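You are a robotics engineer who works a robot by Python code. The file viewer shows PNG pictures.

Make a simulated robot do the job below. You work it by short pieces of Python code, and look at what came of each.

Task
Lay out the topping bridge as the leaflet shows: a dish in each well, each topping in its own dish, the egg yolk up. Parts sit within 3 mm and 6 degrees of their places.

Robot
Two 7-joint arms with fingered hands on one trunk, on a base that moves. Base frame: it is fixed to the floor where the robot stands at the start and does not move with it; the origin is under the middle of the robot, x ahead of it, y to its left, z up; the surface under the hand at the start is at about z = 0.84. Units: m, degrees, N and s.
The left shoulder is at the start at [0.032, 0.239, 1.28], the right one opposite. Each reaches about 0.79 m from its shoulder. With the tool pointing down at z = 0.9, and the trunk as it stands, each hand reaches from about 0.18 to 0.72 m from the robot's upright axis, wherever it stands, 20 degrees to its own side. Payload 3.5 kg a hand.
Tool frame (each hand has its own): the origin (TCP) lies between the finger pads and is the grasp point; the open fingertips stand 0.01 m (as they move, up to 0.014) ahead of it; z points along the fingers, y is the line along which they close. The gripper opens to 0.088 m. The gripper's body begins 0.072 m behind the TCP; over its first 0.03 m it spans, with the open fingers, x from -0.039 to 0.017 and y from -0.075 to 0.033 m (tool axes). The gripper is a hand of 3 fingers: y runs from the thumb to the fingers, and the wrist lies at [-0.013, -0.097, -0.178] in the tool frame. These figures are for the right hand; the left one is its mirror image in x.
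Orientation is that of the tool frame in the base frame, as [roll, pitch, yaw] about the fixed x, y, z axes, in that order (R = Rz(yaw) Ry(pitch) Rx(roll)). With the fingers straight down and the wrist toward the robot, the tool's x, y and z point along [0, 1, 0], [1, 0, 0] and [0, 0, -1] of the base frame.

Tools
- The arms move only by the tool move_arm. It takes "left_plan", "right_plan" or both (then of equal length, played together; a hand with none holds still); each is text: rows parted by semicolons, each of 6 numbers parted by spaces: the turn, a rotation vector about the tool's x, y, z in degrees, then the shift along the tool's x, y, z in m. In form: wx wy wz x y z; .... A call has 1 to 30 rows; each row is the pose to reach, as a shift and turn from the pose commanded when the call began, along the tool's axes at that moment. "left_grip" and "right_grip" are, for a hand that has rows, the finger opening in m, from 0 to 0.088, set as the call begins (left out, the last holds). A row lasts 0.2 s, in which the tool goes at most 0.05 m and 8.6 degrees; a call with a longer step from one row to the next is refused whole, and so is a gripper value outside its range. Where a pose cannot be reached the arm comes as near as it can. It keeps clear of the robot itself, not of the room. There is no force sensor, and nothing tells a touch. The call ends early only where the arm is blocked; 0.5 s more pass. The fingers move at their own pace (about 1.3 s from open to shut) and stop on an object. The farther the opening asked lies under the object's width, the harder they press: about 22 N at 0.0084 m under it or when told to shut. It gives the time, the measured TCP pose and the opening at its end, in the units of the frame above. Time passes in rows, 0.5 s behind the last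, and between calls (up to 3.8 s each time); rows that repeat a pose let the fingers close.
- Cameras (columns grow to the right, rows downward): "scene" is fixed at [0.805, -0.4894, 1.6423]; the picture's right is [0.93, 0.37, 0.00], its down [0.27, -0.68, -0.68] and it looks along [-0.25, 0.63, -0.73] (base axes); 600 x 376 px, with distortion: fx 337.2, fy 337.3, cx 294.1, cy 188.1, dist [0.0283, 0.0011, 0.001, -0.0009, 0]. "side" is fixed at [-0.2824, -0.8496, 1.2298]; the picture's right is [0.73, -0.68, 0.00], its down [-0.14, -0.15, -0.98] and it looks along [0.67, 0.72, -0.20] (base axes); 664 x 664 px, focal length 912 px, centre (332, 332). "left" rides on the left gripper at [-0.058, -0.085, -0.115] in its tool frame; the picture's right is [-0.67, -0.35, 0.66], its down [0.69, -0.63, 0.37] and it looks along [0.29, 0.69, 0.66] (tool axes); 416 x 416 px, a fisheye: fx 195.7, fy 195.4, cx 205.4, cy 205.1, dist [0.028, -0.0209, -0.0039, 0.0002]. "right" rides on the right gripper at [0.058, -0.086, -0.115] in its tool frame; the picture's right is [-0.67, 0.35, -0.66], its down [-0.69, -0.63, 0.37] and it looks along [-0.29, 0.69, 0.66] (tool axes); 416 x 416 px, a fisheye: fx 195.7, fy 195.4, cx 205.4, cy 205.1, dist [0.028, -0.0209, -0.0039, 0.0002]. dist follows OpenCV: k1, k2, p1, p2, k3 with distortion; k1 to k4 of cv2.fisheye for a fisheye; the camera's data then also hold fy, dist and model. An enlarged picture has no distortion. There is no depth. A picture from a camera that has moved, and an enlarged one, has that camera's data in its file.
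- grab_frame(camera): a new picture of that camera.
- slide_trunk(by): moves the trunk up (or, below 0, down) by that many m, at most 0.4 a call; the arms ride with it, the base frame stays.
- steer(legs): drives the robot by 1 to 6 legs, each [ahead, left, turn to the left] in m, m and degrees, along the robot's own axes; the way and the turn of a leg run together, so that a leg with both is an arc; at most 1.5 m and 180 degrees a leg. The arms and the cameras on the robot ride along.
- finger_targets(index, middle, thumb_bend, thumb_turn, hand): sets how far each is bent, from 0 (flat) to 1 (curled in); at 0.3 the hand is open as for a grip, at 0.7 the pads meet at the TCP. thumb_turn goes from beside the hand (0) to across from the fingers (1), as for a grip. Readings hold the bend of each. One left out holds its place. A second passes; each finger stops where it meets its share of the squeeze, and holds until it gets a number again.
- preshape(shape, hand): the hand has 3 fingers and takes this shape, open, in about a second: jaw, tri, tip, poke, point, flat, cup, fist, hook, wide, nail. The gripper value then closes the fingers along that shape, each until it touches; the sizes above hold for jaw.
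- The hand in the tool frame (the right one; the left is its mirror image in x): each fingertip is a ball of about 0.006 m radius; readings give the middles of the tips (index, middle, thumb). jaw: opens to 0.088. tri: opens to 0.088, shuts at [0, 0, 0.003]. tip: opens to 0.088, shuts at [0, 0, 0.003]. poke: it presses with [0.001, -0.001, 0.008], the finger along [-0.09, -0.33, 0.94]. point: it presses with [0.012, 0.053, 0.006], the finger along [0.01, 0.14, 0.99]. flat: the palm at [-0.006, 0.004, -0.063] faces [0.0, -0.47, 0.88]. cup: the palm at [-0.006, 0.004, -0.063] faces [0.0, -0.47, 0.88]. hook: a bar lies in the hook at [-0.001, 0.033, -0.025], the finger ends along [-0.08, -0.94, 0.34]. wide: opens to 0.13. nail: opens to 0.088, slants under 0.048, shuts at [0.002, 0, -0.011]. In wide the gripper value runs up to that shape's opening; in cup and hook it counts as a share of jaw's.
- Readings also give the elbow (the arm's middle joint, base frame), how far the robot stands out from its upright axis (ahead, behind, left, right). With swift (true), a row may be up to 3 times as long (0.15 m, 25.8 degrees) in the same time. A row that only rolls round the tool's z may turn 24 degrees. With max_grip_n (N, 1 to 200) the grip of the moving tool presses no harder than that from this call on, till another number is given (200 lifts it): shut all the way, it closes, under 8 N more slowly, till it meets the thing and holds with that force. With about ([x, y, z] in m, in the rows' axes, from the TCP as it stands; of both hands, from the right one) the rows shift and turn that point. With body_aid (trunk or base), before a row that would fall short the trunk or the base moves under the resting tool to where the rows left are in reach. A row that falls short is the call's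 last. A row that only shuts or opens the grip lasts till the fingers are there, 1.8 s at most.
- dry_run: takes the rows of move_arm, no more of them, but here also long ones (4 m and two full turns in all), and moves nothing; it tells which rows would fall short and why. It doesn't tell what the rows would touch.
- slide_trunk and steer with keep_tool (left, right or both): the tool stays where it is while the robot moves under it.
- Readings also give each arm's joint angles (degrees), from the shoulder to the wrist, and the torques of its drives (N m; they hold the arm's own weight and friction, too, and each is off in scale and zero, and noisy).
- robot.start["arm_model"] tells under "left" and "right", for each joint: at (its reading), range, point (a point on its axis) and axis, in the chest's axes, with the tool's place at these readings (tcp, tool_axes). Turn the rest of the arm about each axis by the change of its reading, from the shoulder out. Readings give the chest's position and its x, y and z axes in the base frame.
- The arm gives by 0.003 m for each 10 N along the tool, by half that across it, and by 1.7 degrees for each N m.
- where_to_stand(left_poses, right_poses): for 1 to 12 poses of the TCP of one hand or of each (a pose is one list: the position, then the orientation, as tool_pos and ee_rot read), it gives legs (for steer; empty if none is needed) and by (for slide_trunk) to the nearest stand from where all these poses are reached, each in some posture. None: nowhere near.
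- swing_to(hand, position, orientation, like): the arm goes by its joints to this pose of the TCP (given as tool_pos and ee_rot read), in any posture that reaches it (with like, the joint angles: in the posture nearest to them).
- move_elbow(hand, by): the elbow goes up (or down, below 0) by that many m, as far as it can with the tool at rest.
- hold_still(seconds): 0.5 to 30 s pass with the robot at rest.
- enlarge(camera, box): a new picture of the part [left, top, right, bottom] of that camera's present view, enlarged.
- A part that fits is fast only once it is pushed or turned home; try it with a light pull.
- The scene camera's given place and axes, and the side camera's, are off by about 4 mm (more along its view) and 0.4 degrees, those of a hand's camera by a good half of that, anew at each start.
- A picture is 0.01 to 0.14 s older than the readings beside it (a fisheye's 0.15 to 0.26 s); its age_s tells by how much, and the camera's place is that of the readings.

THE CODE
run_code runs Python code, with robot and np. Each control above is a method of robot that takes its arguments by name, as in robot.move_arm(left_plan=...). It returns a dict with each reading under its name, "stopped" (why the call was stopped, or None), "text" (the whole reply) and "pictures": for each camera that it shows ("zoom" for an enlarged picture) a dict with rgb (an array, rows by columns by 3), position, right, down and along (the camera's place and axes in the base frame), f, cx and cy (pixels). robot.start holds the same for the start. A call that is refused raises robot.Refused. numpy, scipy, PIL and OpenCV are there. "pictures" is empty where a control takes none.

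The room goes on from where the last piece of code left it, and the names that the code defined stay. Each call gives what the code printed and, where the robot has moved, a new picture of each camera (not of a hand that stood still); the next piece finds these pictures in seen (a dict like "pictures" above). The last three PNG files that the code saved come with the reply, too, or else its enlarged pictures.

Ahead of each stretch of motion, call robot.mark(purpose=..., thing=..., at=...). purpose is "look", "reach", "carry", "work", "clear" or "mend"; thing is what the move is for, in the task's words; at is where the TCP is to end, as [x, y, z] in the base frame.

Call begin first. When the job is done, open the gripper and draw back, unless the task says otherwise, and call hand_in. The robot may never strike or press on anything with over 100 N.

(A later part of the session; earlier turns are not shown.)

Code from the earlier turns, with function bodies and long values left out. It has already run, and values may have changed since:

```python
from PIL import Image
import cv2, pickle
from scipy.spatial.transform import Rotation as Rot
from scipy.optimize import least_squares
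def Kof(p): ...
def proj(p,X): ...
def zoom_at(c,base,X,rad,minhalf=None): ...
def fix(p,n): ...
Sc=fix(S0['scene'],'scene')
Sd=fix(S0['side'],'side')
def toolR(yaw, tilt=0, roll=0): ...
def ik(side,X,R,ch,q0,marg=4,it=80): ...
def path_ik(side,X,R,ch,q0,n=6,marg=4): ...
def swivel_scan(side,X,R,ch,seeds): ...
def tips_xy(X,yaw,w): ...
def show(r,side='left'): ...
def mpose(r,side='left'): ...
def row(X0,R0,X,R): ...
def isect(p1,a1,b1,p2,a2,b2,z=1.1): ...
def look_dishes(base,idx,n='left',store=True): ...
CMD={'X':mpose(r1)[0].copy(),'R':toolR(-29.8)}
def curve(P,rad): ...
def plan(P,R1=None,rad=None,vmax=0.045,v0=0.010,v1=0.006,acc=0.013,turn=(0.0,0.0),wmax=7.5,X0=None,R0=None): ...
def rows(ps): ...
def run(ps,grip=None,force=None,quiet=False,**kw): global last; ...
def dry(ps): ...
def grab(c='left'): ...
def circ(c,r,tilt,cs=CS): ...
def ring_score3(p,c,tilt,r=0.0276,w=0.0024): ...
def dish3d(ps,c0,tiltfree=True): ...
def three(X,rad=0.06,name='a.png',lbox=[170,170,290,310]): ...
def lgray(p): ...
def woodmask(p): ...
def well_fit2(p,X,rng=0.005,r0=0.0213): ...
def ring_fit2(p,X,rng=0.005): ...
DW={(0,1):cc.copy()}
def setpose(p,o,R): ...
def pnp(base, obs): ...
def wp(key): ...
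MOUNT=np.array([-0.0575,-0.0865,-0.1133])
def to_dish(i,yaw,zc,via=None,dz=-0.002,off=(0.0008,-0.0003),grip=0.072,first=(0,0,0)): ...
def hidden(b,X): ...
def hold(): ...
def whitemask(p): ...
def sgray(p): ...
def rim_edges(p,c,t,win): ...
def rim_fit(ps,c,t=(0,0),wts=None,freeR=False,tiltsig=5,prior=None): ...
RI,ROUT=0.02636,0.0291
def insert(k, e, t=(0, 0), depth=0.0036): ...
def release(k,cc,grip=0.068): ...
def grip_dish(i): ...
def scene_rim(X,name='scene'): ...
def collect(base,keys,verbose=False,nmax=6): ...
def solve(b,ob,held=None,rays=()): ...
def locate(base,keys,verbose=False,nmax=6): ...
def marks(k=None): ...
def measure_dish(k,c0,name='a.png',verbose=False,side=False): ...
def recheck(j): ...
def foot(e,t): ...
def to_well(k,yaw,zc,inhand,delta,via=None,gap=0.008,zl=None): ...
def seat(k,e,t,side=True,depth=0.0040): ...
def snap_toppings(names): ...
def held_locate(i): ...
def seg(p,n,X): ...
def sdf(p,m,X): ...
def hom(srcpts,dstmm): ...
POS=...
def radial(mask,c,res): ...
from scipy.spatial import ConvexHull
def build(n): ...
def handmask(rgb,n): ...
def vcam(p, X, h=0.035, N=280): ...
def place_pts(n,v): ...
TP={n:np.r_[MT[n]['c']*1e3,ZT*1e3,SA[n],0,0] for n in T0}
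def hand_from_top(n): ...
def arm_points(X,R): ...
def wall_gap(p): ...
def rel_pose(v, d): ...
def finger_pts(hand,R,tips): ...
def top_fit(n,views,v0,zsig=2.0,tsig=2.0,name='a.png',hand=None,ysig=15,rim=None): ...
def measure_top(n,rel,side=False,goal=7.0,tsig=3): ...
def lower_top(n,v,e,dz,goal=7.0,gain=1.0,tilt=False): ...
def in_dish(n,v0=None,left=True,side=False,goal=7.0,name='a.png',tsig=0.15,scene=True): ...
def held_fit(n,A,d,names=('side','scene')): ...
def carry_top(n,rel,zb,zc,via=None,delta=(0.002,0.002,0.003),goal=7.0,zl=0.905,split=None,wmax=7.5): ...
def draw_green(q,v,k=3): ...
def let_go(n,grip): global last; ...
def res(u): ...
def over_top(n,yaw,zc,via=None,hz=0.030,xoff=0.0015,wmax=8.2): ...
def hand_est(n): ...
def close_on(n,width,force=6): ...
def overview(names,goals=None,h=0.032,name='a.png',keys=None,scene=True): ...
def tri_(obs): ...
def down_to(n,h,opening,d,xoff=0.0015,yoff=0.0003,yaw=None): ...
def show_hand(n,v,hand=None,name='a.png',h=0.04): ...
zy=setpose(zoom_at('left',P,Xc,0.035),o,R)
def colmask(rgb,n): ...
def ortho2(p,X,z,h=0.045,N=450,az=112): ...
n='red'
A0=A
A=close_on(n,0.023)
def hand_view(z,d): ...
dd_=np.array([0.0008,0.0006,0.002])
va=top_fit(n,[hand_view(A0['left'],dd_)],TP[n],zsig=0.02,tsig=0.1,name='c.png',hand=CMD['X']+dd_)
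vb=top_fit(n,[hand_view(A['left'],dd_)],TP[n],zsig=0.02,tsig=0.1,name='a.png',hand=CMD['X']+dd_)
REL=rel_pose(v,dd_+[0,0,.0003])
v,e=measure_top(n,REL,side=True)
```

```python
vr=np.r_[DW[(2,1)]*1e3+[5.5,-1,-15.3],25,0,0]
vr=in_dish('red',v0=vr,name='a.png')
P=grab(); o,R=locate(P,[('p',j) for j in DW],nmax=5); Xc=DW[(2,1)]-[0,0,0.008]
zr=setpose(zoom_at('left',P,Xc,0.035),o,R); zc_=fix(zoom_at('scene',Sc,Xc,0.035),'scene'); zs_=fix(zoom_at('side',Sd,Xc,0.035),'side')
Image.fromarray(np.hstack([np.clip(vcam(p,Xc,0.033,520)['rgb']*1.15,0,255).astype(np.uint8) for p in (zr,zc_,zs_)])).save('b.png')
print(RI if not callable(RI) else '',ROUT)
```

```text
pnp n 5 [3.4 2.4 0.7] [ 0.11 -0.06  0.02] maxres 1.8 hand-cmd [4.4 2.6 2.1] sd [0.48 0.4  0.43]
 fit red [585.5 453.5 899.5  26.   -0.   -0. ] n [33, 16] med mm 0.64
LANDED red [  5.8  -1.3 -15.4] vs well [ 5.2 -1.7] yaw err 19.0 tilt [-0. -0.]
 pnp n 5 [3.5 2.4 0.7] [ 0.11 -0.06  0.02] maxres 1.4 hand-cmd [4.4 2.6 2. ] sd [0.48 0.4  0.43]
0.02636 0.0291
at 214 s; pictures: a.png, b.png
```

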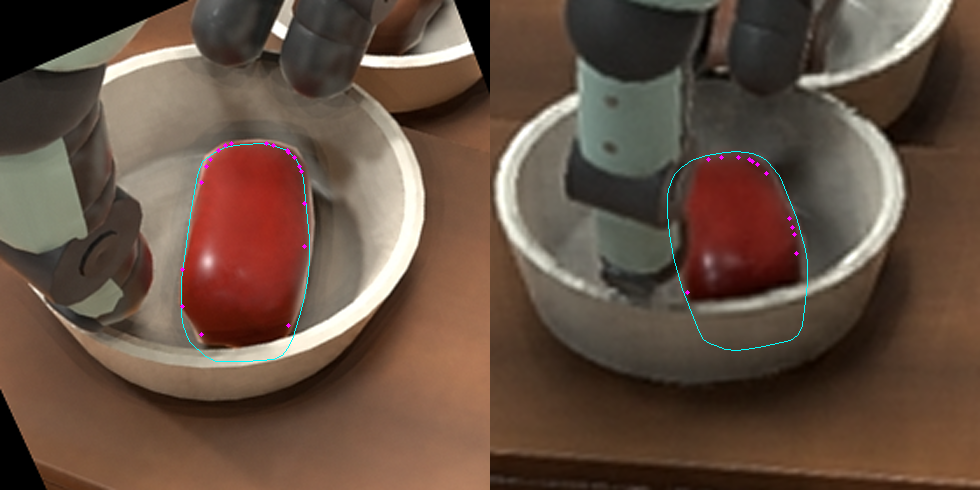

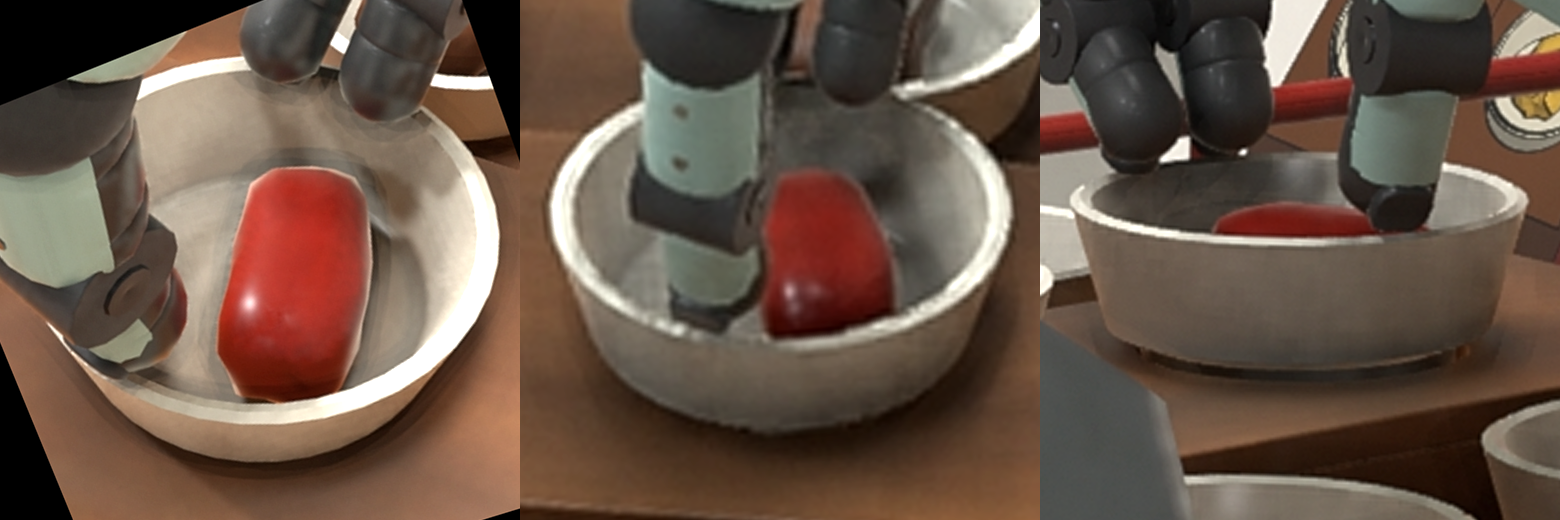

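```python
D=DW[(2,1)]
def UL(az): return np.array([np.cos(np.radians(az)),np.sin(np.radians(az)),0]),np.array([-np.sin(np.radians(az)),np.cos(np.radians(az)),0])
u_,l_=UL(26); Rg=toolR(26)
# finger midpoint at u=17 mm, l=-0.5 mm; it lies at tool (2.2, 14.8, 3) mm for a 17 mm opening
Hf=D+0.017*u_-0.0005*l_-Rg@np.array([0.0022,0.0148,0])-np.array([0.0018,0.0022,0]); Hf[2]=D[2]+0.004+0.001+0.008
X=CMD['X']; print(X,Hf)
ps=plan([np.r_[X[:2],0.940],np.r_[Hf[:2],0.940],Hf],Rg,rad=[0.002,0.002],turn=(0.006,0.004),v0=0.005,v1=0.002,wmax=8.2); print(len(ps),dry(ps))
robot.mark(purpose='mend',thing='red topping, off the middle of its dish',at=Hf.tolist())
run(ps,grip=0.017); last=robot.hold_still(seconds=0.5); print(last['left_fingertips'],last['left_width'])
Vv,hand=show_hand('red',vr,name='c.png')
```

```text
[0.5766 0.451  0.9262] [0.581  0.4511 0.9279]
9 every row is in reach
t 216.5 rows 9 cmd [0.581  0.4511 0.9279] err mm [-1.2  1.8  1.6] deg [ 0.27  0.13 -0.1 ] w 0.0171 q [-30.1, 41.9, 36.2, 105.5, 53.1, -78.1, 58.7] elbow [0.2008, 0.436, 1.0935]
[[-0.0053, 0.0134, 0.003], [0.0095, 0.0146, 0.0031], [-0.0001, -0.0154, 0.0029]] 0.0171
 pnp n 6 [ 1.8 -0.  -1.5] [-0.01 -0.05  0.11] maxres 3.7 hand-cmd [1.  1.2 1.9] sd [0.41 0.4  0.26]
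at 217 s; pictures: scene, left, side, c.png
```

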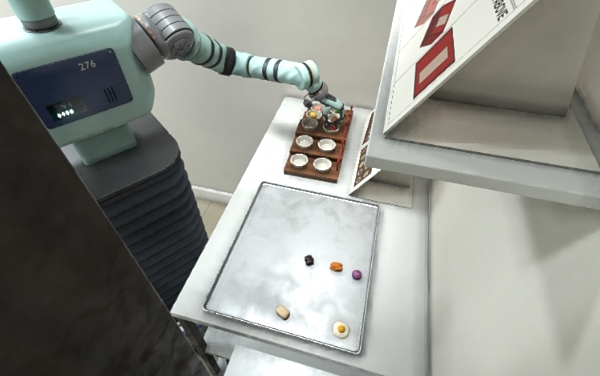

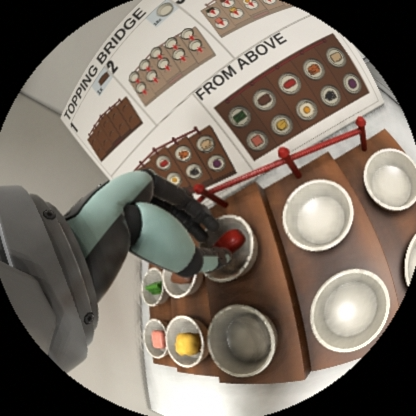

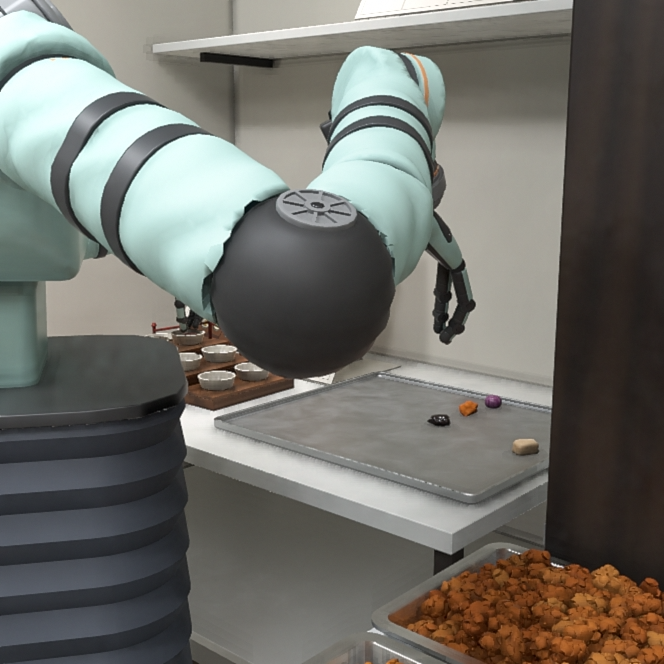

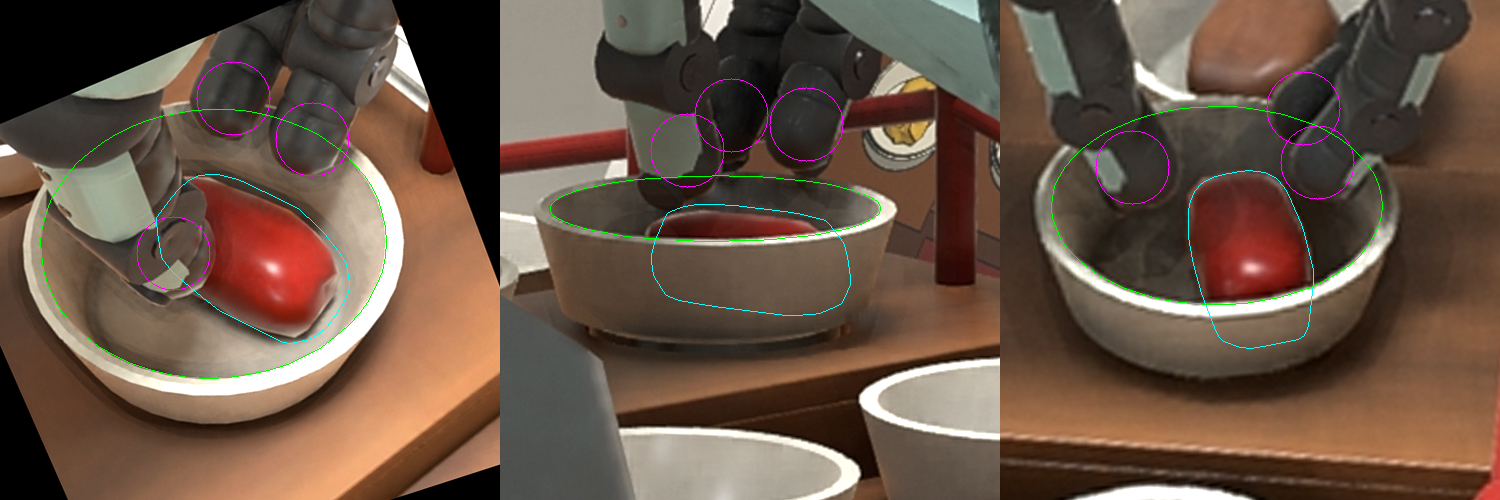

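```python
P=grab(); o,R=locate(P,[('p',j) for j in DW],nmax=7); hand=o-CMD['R']@MOUNT
Xc=D+[0,0,0.002]
zl2=setpose(zoom_at('left',P,Xc,0.035),o,R); zc2=fix(zoom_at('scene',Sc,Xc,0.035),'scene'); zs2=fix(zoom_at('side',Sd,Xc,0.035),'side')
vr=top_fit('red',[zl2,zr,zc2],vr,zsig=0.2,tsig=0.15,hand=hand,rim=D,name='a.png'); print('red',(vr[:3]-D*1e3).round(1),vr[3])
Y=DW[(3,0)]; zy2=setpose(zoom_at('left',P,Y-[0,0,0.005],0.035),o,R); zy3=fix(zoom_at('scene',Sc,Y,0.035),'scene')
vy=top_fit('yellow',[zy2,zy],np.r_[Y*1e3+[-2,-1,-15.3],5,0,0],zsig=0.2,tsig=0.15,hand=hand,rim=Y,name='b.png'); print('yellow',(vy[:3]-Y*1e3).round(1),vy[3])
QS=[vcam(p,Xc,0.032,640) for p in (zl2,zs2,zc2)]
Image.fromarray(np.hstack([np.clip(255*(q['rgb']/255.)**0.6,0,255).astype(np.uint8) for q in QS])).save('c.png')
```

```text
pnp n 7 [ 1.9 -0.  -1.5] [ 0.09 -0.05  0.19] maxres 3.6 hand-cmd [1.1 1.3 1.9] sd [0.47 0.33 0.27]
 fit red [585.1 458.5 894.5  36.9  -0.   -0. ] n [34, 16, 26] med mm 0.29
red [  5.4   3.7 -20.4] 36.909394111131824
 fit yellow [491.9 520.9 880.7   6.4  -0.   -0. ] n [31, 48] med mm 0.31
yellow [ -1.5  -1.5 -16.1] 6.3606947853780875
at 217 s; pictures: a.png, b.png, c.png
```

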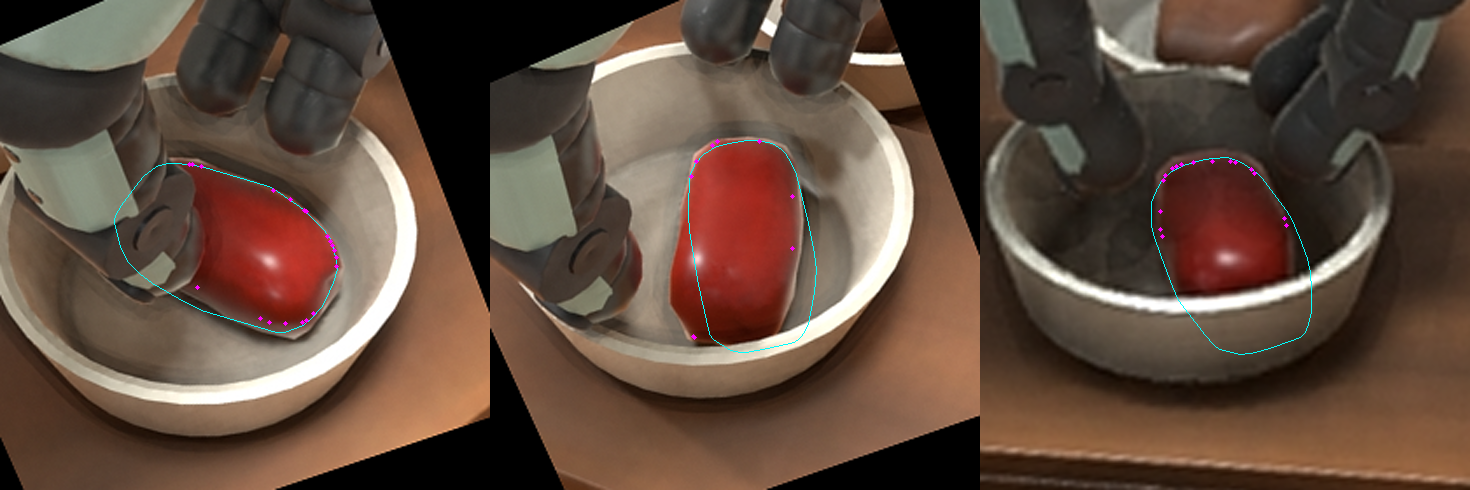

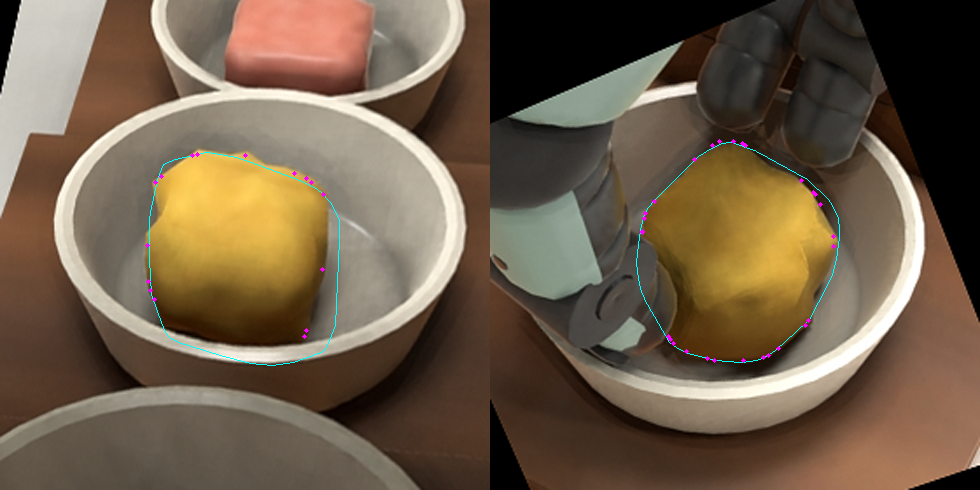

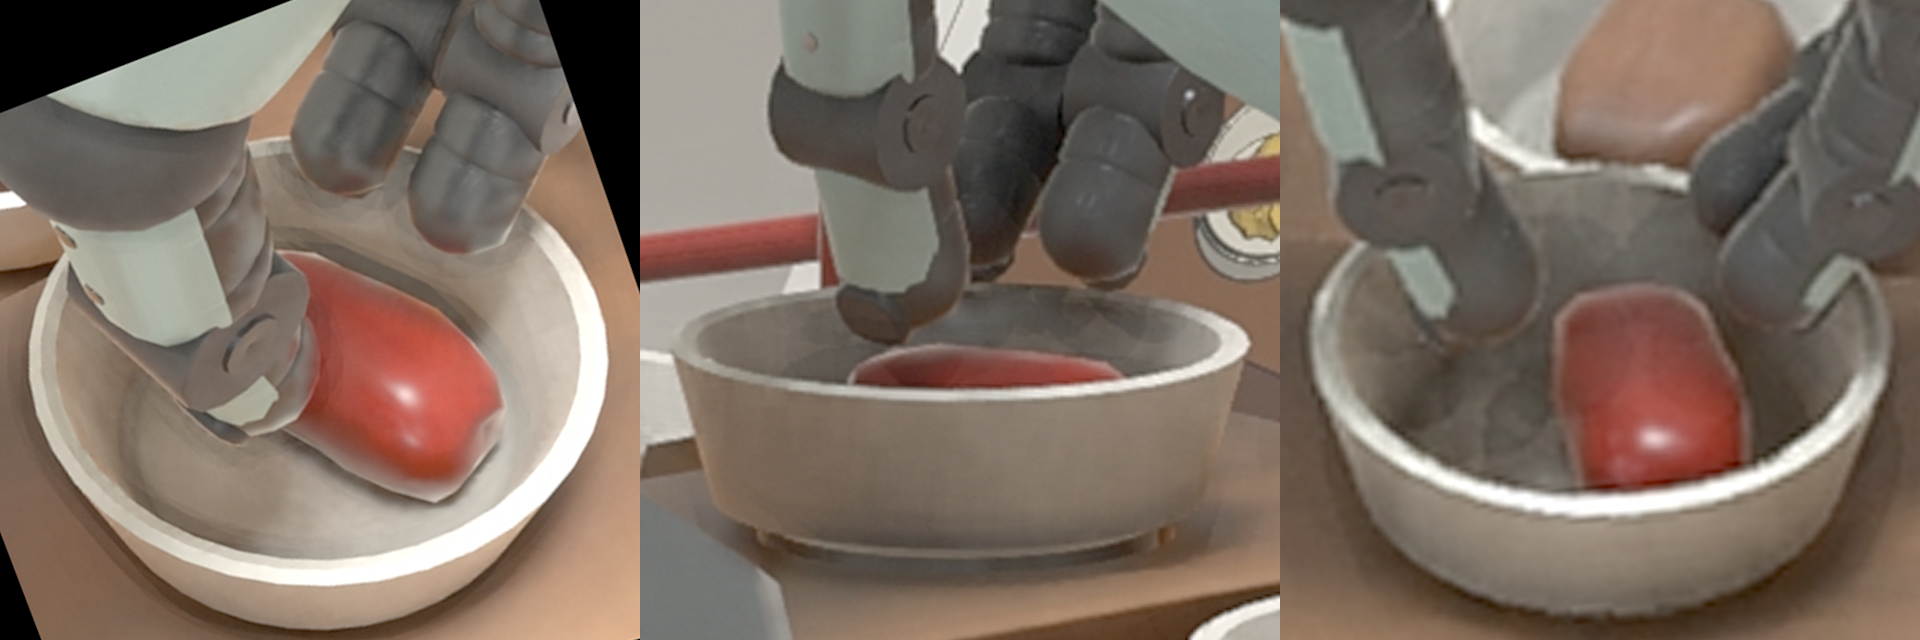

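```python
def manual_fit(n,obs,v0,name='a.png',infl=True):
    v0=np.array(v0,float)
    def res(x):
        v=v0.copy(); v[[0,1,3]]=x[:3]; P_=place_pts(n,v); out=[]
        for q,pts in obs:
            uv=proj(q,P_); hq=ConvexHull(uv).equations; s_=(np.array(pts,float)@hq[:,:2].T+hq[:,2]).max(1)*q['mm']; out+=list(s_-x[3])
        return np.r_[out,x[3]*(0.5 if infl else 30)]
    s=least_squares(res,np.r_[v0[[0,1,3]],0.0],loss='soft_l1',f_scale=0.5); v=v0.copy(); v[[0,1,3]]=s.x[:3]; ims=[]
    for q,pts in obs:
        im=np.clip(255*(q['rgb']/255.)**0.7,0,255).astype(np.uint8).copy(); cv2.polylines(im,[cv2.convexHull(proj(q,place_pts(n,v)).round().astype(np.int32))],True,(0,255,255),1)
        for p_ in pts: cv2.circle(im,(int(p_[0]),int(p_[1])),2,(255,0,255),-1)
        ims.append(cv2.resize(im,(480,480)))
    Image.fromarray(np.hstack(ims)).save(name); print('offset',(v[:3]-DW[POS[n]]*1e3).round(1),'yaw',v[3].round(1),'infl',s.x[3].round(2),'rms',np.sqrt(np.mean(s.fun**2)).round(2)); return v
qr=vcam(zr,D-[0,0,0.008],0.033,520)
obs=[(QS[0],[(287,252),(340,261),(420,297),(470,337),(497,380),(504,415),(498,445),(468,478),(442,502),(400,490),(350,466),(300,436)]),
     (QS[2],[(x-1280,y) for x,y in [(1556,320),(1570,295),(1630,283),(1690,295),(1715,335),(1745,400),(1750,450),(1560,400),(1575,470)]]),
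     (QS[1],[(x-640,y) for x,y in [(850,380),(880,357),(940,345),(1030,350),(1090,361),(1120,377)]]),
     (qr,[(250,185),(275,168),(335,168),(360,182),(372,240),(362,320),(342,385),(218,350),(222,310),(236,250),(232,390)])]
vr=manual_fit('red',obs,np.r_[D*1e3+[5.5,0,-15.3],25,0,0])
Q=QS
for nm,ob in {'index':[(0,(468,195)),(1,(455,225)),(2,(497,268))],'middle':[(0,(350,136)),(1,(358,207)),(2,(465,185))],'thumb':[(1,(265,280)),(2,(202,282))]}.items():
    p,e_=tri_(ob); j=['index','middle','thumb'].index(nm); pr=hand+CMD['R']@np.array(last['left_fingertips'][j])
    print(nm,'u,l,z',(np.array([(p-D)@u_,(p-D)@l_,(p-D)[2]])*1e3).round(1),e_,'vs reading',((p-pr)*1e3).round(1))
```

```text
offset [  5.1  -0.  -15.3] yaw 25.4 infl -0.38 rms 0.54
index u,l,z [16.7 -6.   9.7] [0.3, 0.2, 0.4] vs reading [ 0.8  3.2 -2.2]
middle u,l,z [16.5  6.8 10.6] [1.0, 1.4, 0.6] vs reading [ 0.4  0.8 -1.2]
thumb u,l,z [-12.   -0.4   8.5] [0.4, 0.4] vs reading [ 0.7  3.6 -3.5]
at 217 s; pictures: a.png
```

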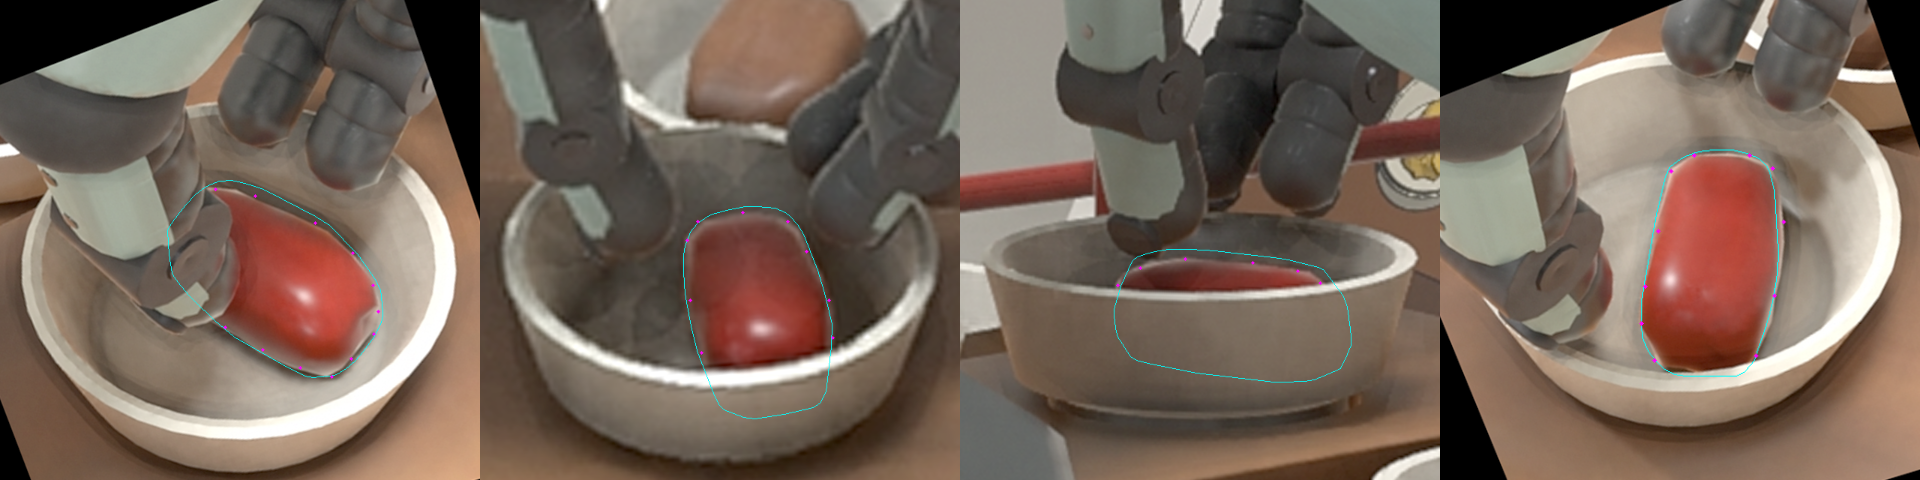

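```python
TIP0={'index':D+np.array(0.0167*u_-0.006*l_+[0,0,0.0097]),'middle':D+np.array(0.0165*u_+0.0068*l_+[0,0,0.0104]),'thumb':D+np.array(-0.012*u_-0.0004*l_+[0,0,0.0085])}
TIPL={k_:CMD['R'].T@(p-CMD['X']) for k_,p in TIP0.items()}; print({k_:(p*1e3).round(1) for k_,p in TIPL.items()})
Xn=CMD['X']-0.0012*l_+[0,0,-0.0106]
robot.mark(purpose='mend',thing='red topping, off the middle of its dish',at=Xn.tolist())
tq=np.array(last['left_joint torques']); run(plan([Xn],v0=0.003,v1=0.001,acc=0.002)); print((np.array(last['left_joint torques'])-tq).round(1),last['left_fingertips'])
def look3(Xc,h=0.032,N=640,name='c.png',nmax=6,gamma=0.6,tips=None):
    P=grab(); o,R=locate(P,[('p',j) for j in DW],nmax=nmax)
    QS=[vcam(p,Xc,h,N) for p in (setpose(zoom_at('left',P,Xc,h+0.003),o,R),fix(zoom_at('side',Sd,Xc,h+0.003),'side'),fix(zoom_at('scene',Sc,Xc,h+0.003),'scene'))]; ims=[]
    for q in QS:
        im=np.clip(255*(q['rgb']/255.)**gamma,0,255).astype(np.uint8).copy()
        for t_ in (tips or []):
            u=proj(q,np.array(t_)[None])[0]; cv2.circle(im,(int(u[0]),int(u[1])),int(5.8/q['mm']),(255,0,255),1)
        ims.append(im)
    Image.fromarray(np.hstack(ims)).save(name); return QS
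QS=look3(D+[0,0,0.002],tips=[CMD['X']+CMD['R']@p for p in TIPL.values()])
```

```text
{'index': array([-2.1, 17.1,  3.3]), 'middle': array([10.7, 16.9,  2.6]), 'thumb': array([  3.5, -11.6,   4.5])}
t 218.1 rows 4 cmd [0.5816 0.45   0.9173] err mm [-1.8  1.2  1.9] deg [ 0.27  0.13 -0.1 ] w 0.0172 q [-29.6, 41.1, 35.1, 104.6, 51.5, -76.6, 58.1] elbow [0.2013, 0.4303, 1.0898]
[-0.  -0.5 -0.  -0.4 -0.1  0.1 -0. ] [[-0.0053, 0.0134, 0.003], [0.0095, 0.0146, 0.0031], [-0.0001, -0.0154, 0.0029]]
 pnp n 6 [ 2.2 -0.1 -1.5] [ 0.02 -0.11  0.16] maxres 3.2 hand-cmd [0.5 1.3 2.1] sd [0.42 0.44 0.29]
at 219 s; pictures: scene, left, side, c.png
```

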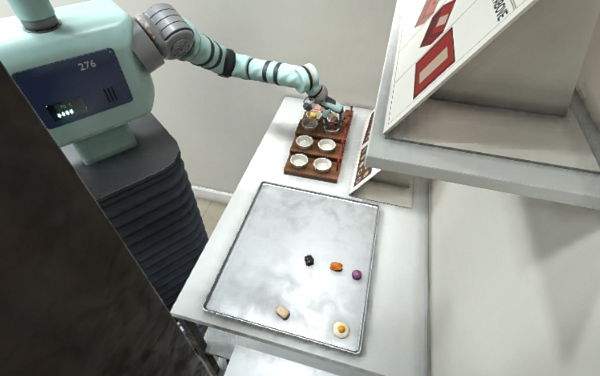

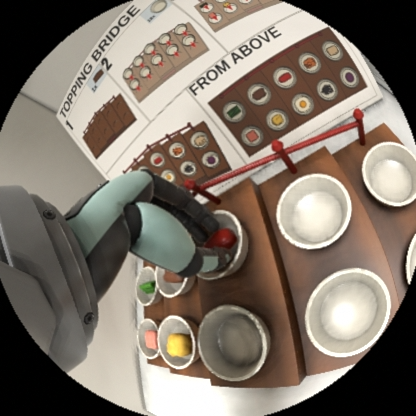

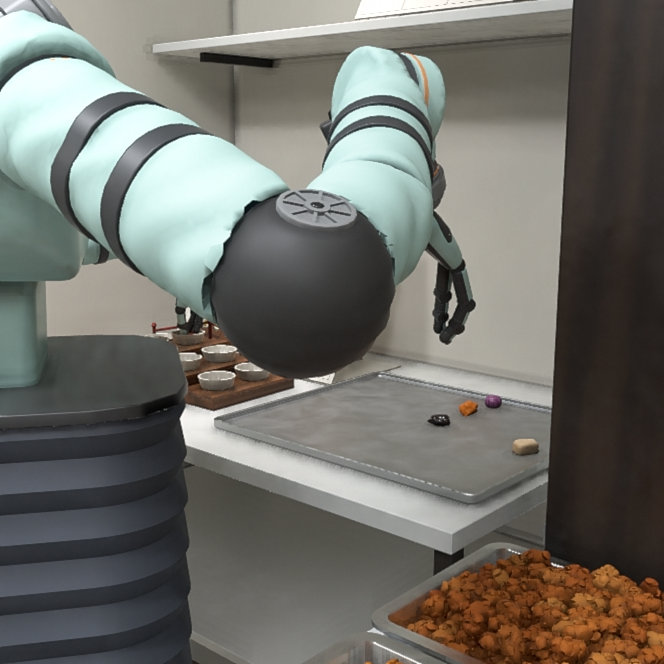

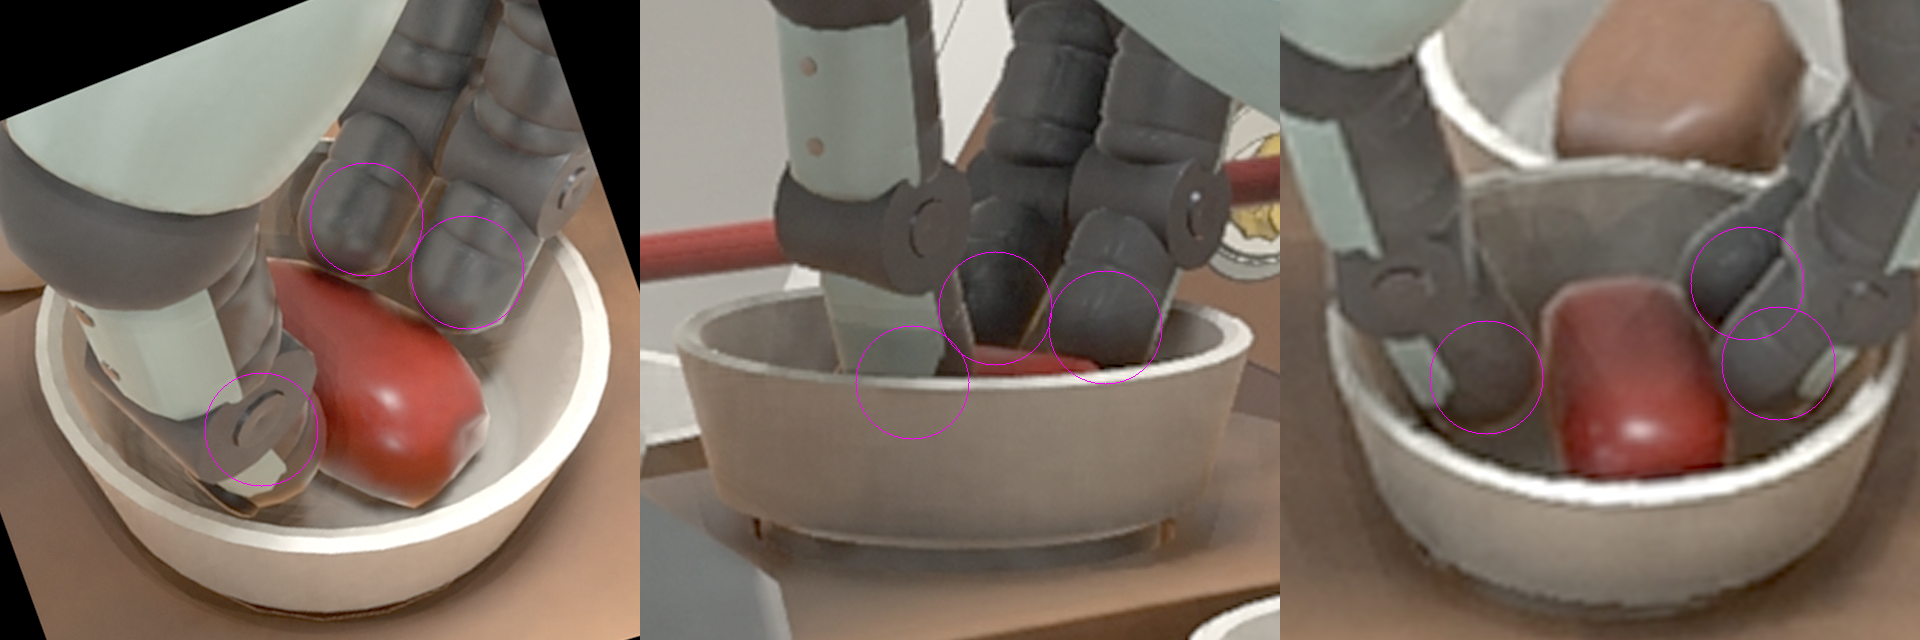

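```python
obs=[(QS[0],[(272,258),(330,275),(400,312),(440,338),(475,378),(490,412),(486,440),(450,475),(415,507),(370,490),(325,462)]),
     (QS[2],[(x-1280,y) for x,y in [(1543,325),(1556,290),(1620,277),(1672,287),(1695,325),(1725,395),(1730,440),(1548,400),(1560,470)]])]
vr2=manual_fit('red',obs,vr)
obs0=[(Q[0],[(287,252),(340,261),(420,297),(470,337),(497,380),(504,415),(498,445),(468,478),(442,502),(400,490),(350,466),(300,436)]),
     (Q[2],[(x-1280,y) for x,y in [(1556,320),(1570,295),(1630,283),(1690,295),(1715,335),(1745,400),(1750,450),(1560,400),(1575,470)]])]
vr1=manual_fit('red',obs0,vr,name='b.png'); print('moved',(vr2-vr1).round(1))
```

```text
offset [  3.3   0.4 -15.3] yaw 26.4 infl -0.63 rms 0.44
offset [  5.   -0.1 -15.3] yaw 27.5 infl -0.45 rms 0.35
moved [-1.7  0.6  0.  -1.1  0.   0. ]
at 219 s; pictures: a.png, b.png
```

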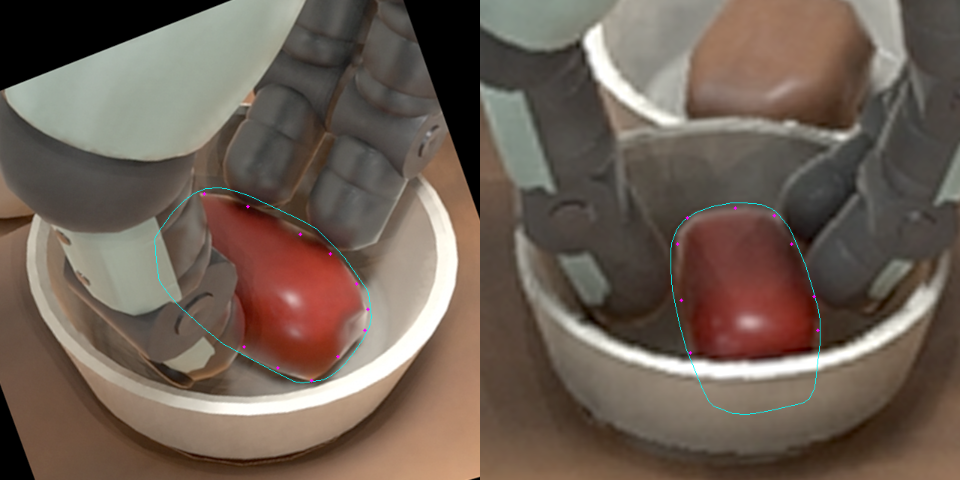

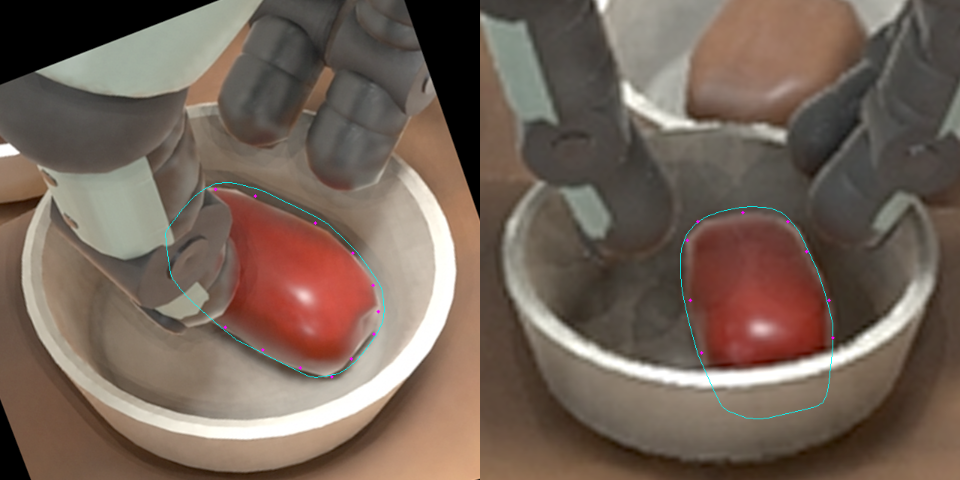

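```python
c_=np.r_[vr2[:2]/1e3,CMD['X'][2]]; Rz=Rot.from_euler('z',-17,degrees=True).as_matrix(); t_=np.array([-0.0030,-0.0002,0])
ps=[]
for f in (0.12,0.35,0.6,0.85,1.0):
    Rf=Rot.from_euler('z',-17*f,degrees=True).as_matrix(); ps.append((c_+t_*min(1,f*1.15)+Rf@(CMD['X']-c_),Rf@CMD['R']))
robot.mark(purpose='mend',thing='red topping, to the middle of its dish',at=ps[-1][0].tolist())
tq=np.array(last['left_joint torques']); run(ps+ps[-1:]); print((np.array(last['left_joint torques'])-tq).round(1),last['left_fingertips'])
QS=look3(D+[0,0,0.002])
```

```text
t 220.0 rows 6 cmd [0.5771 0.4505 0.9173] err mm [-0.1  0.7  1.3] deg [ 0.18  0.13 -0.1 ] w 0.0171 q [-34.9, 45.2, 35.1, 101.5, 63.2, -63.7, 34.9] elbow [0.1895, 0.4497, 1.1143]
[-0.9  0.8  0.5  0.1  0.3  0.1  0. ] [[-0.0053, 0.0134, 0.003], [0.0095, 0.0146, 0.0031], [-0.0001, -0.0154, 0.0029]]
 pnp n 6 [ 2.6 -0.6 -0.9] [0.45 0.11 0.77] maxres 2.6 hand-cmd [2.1 0.4 2.5] sd [0.64 0.53 0.32]
at 220 s; pictures: scene, left, side, c.png
```

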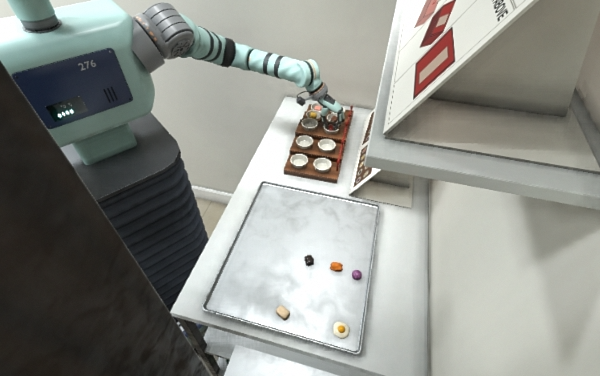

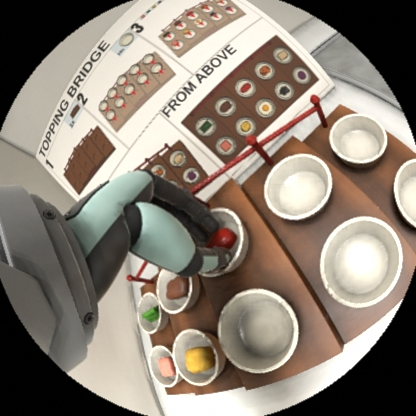

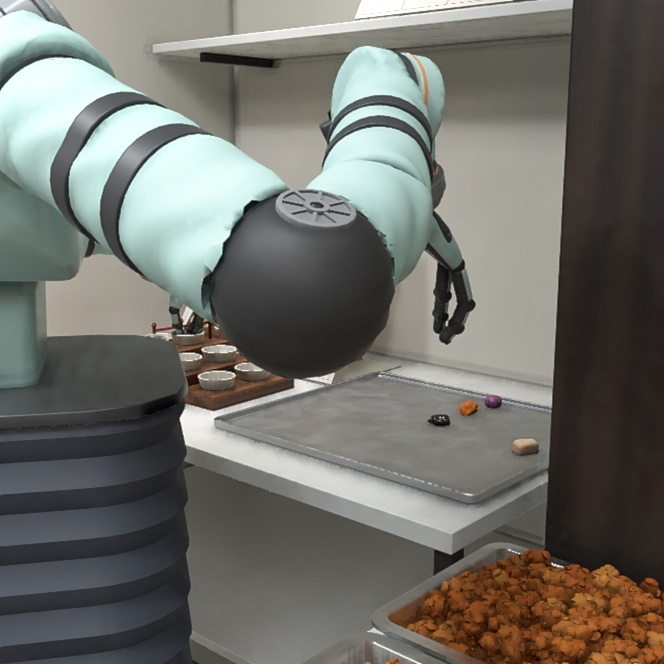

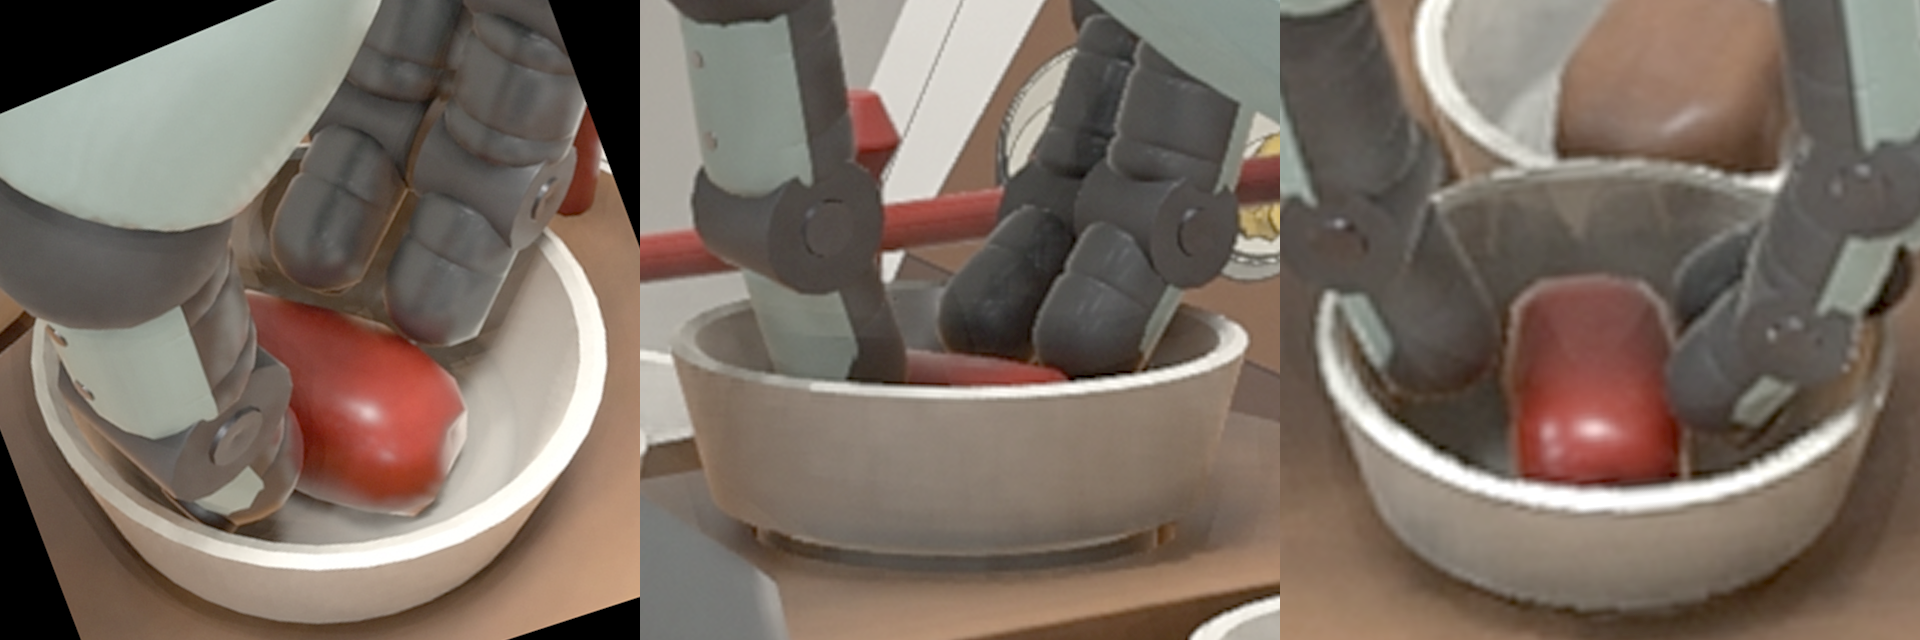

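```python
obs=[(QS[0],[(250,291),(300,302),(385,328),(430,355),(457,381),(468,425),(455,458),(436,505),(420,516),(375,513),(300,492)]),
     (QS[2],[(x-1280,y) for x,y in [(1511,305),(1530,283),(1590,274),(1650,282),(1672,312),(1690,450),(1508,370),(1512,450)]]),
     (QS[1],[(x-640,y) for x,y in [(910,350),(980,358),(1040,366),(1070,378)]])]
vr3=manual_fit('red',obs,np.r_[D*1e3+[0,0,-15.3],12,0,0])
```

```text
offset [ -1.   -0.4 -15.3] yaw 19.8 infl -0.49 rms 0.64
at 220 s; pictures: a.png
```

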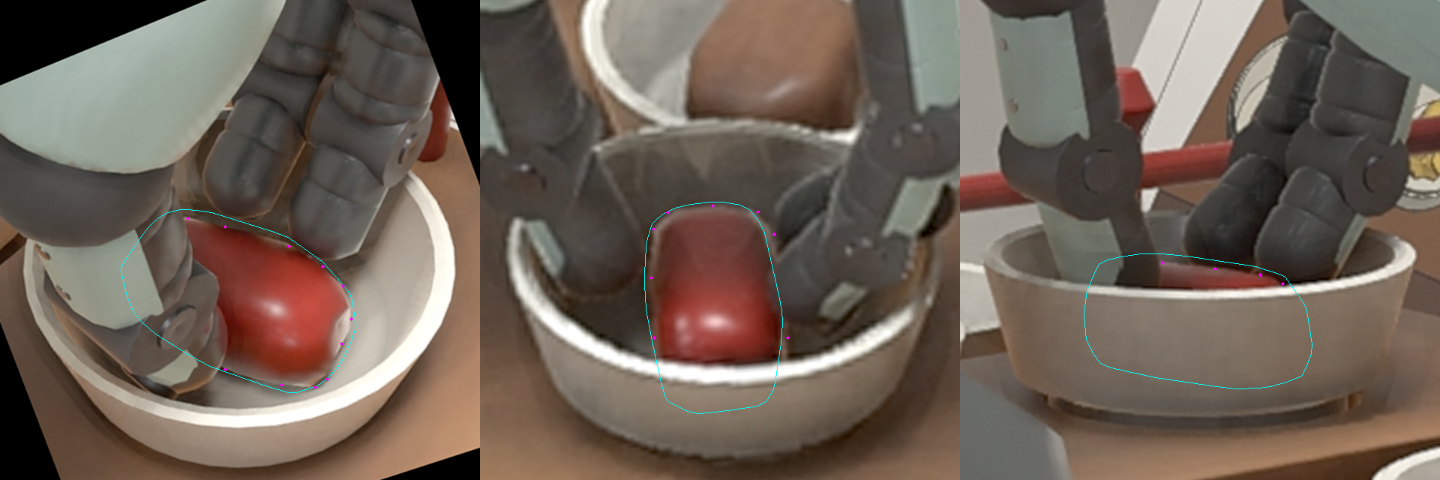

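```python
print(last['left_bend'],last['left_fingertips'])
tb=last['left_bend'][2]+0.028
r=robot.finger_targets(hand='left',thumb_bend=tb); last=r; print(r['stopped'],r['left_bend'],r['left_fingertips'],r['left_width'],(mpose(r)[0]-CMD['X'])*1e3)
QS=look3(D+[0,0,0.002])
```

```text
[0.63, 0.63, 0.63, 1.0] [[-0.0053, 0.0134, 0.003], [0.0095, 0.0146, 0.0031], [-0.0001, -0.0154, 0.0029]]
None [0.63, 0.63, 0.65, 1.0] [[-0.0053, 0.0134, 0.003], [0.0095, 0.0146, 0.0031], [-0.0001, -0.0121, 0.0029]] 0.0121 [-0.1254  0.4171  1.4319]
 pnp n 6 [ 1.2  0.1 -1. ] [-0.02 -0.    0.07] maxres 2.7 hand-cmd [0.8 0.9 2.4] sd [0.38 0.38 0.27]
at 221 s; pictures: scene, left, side, c.png
```

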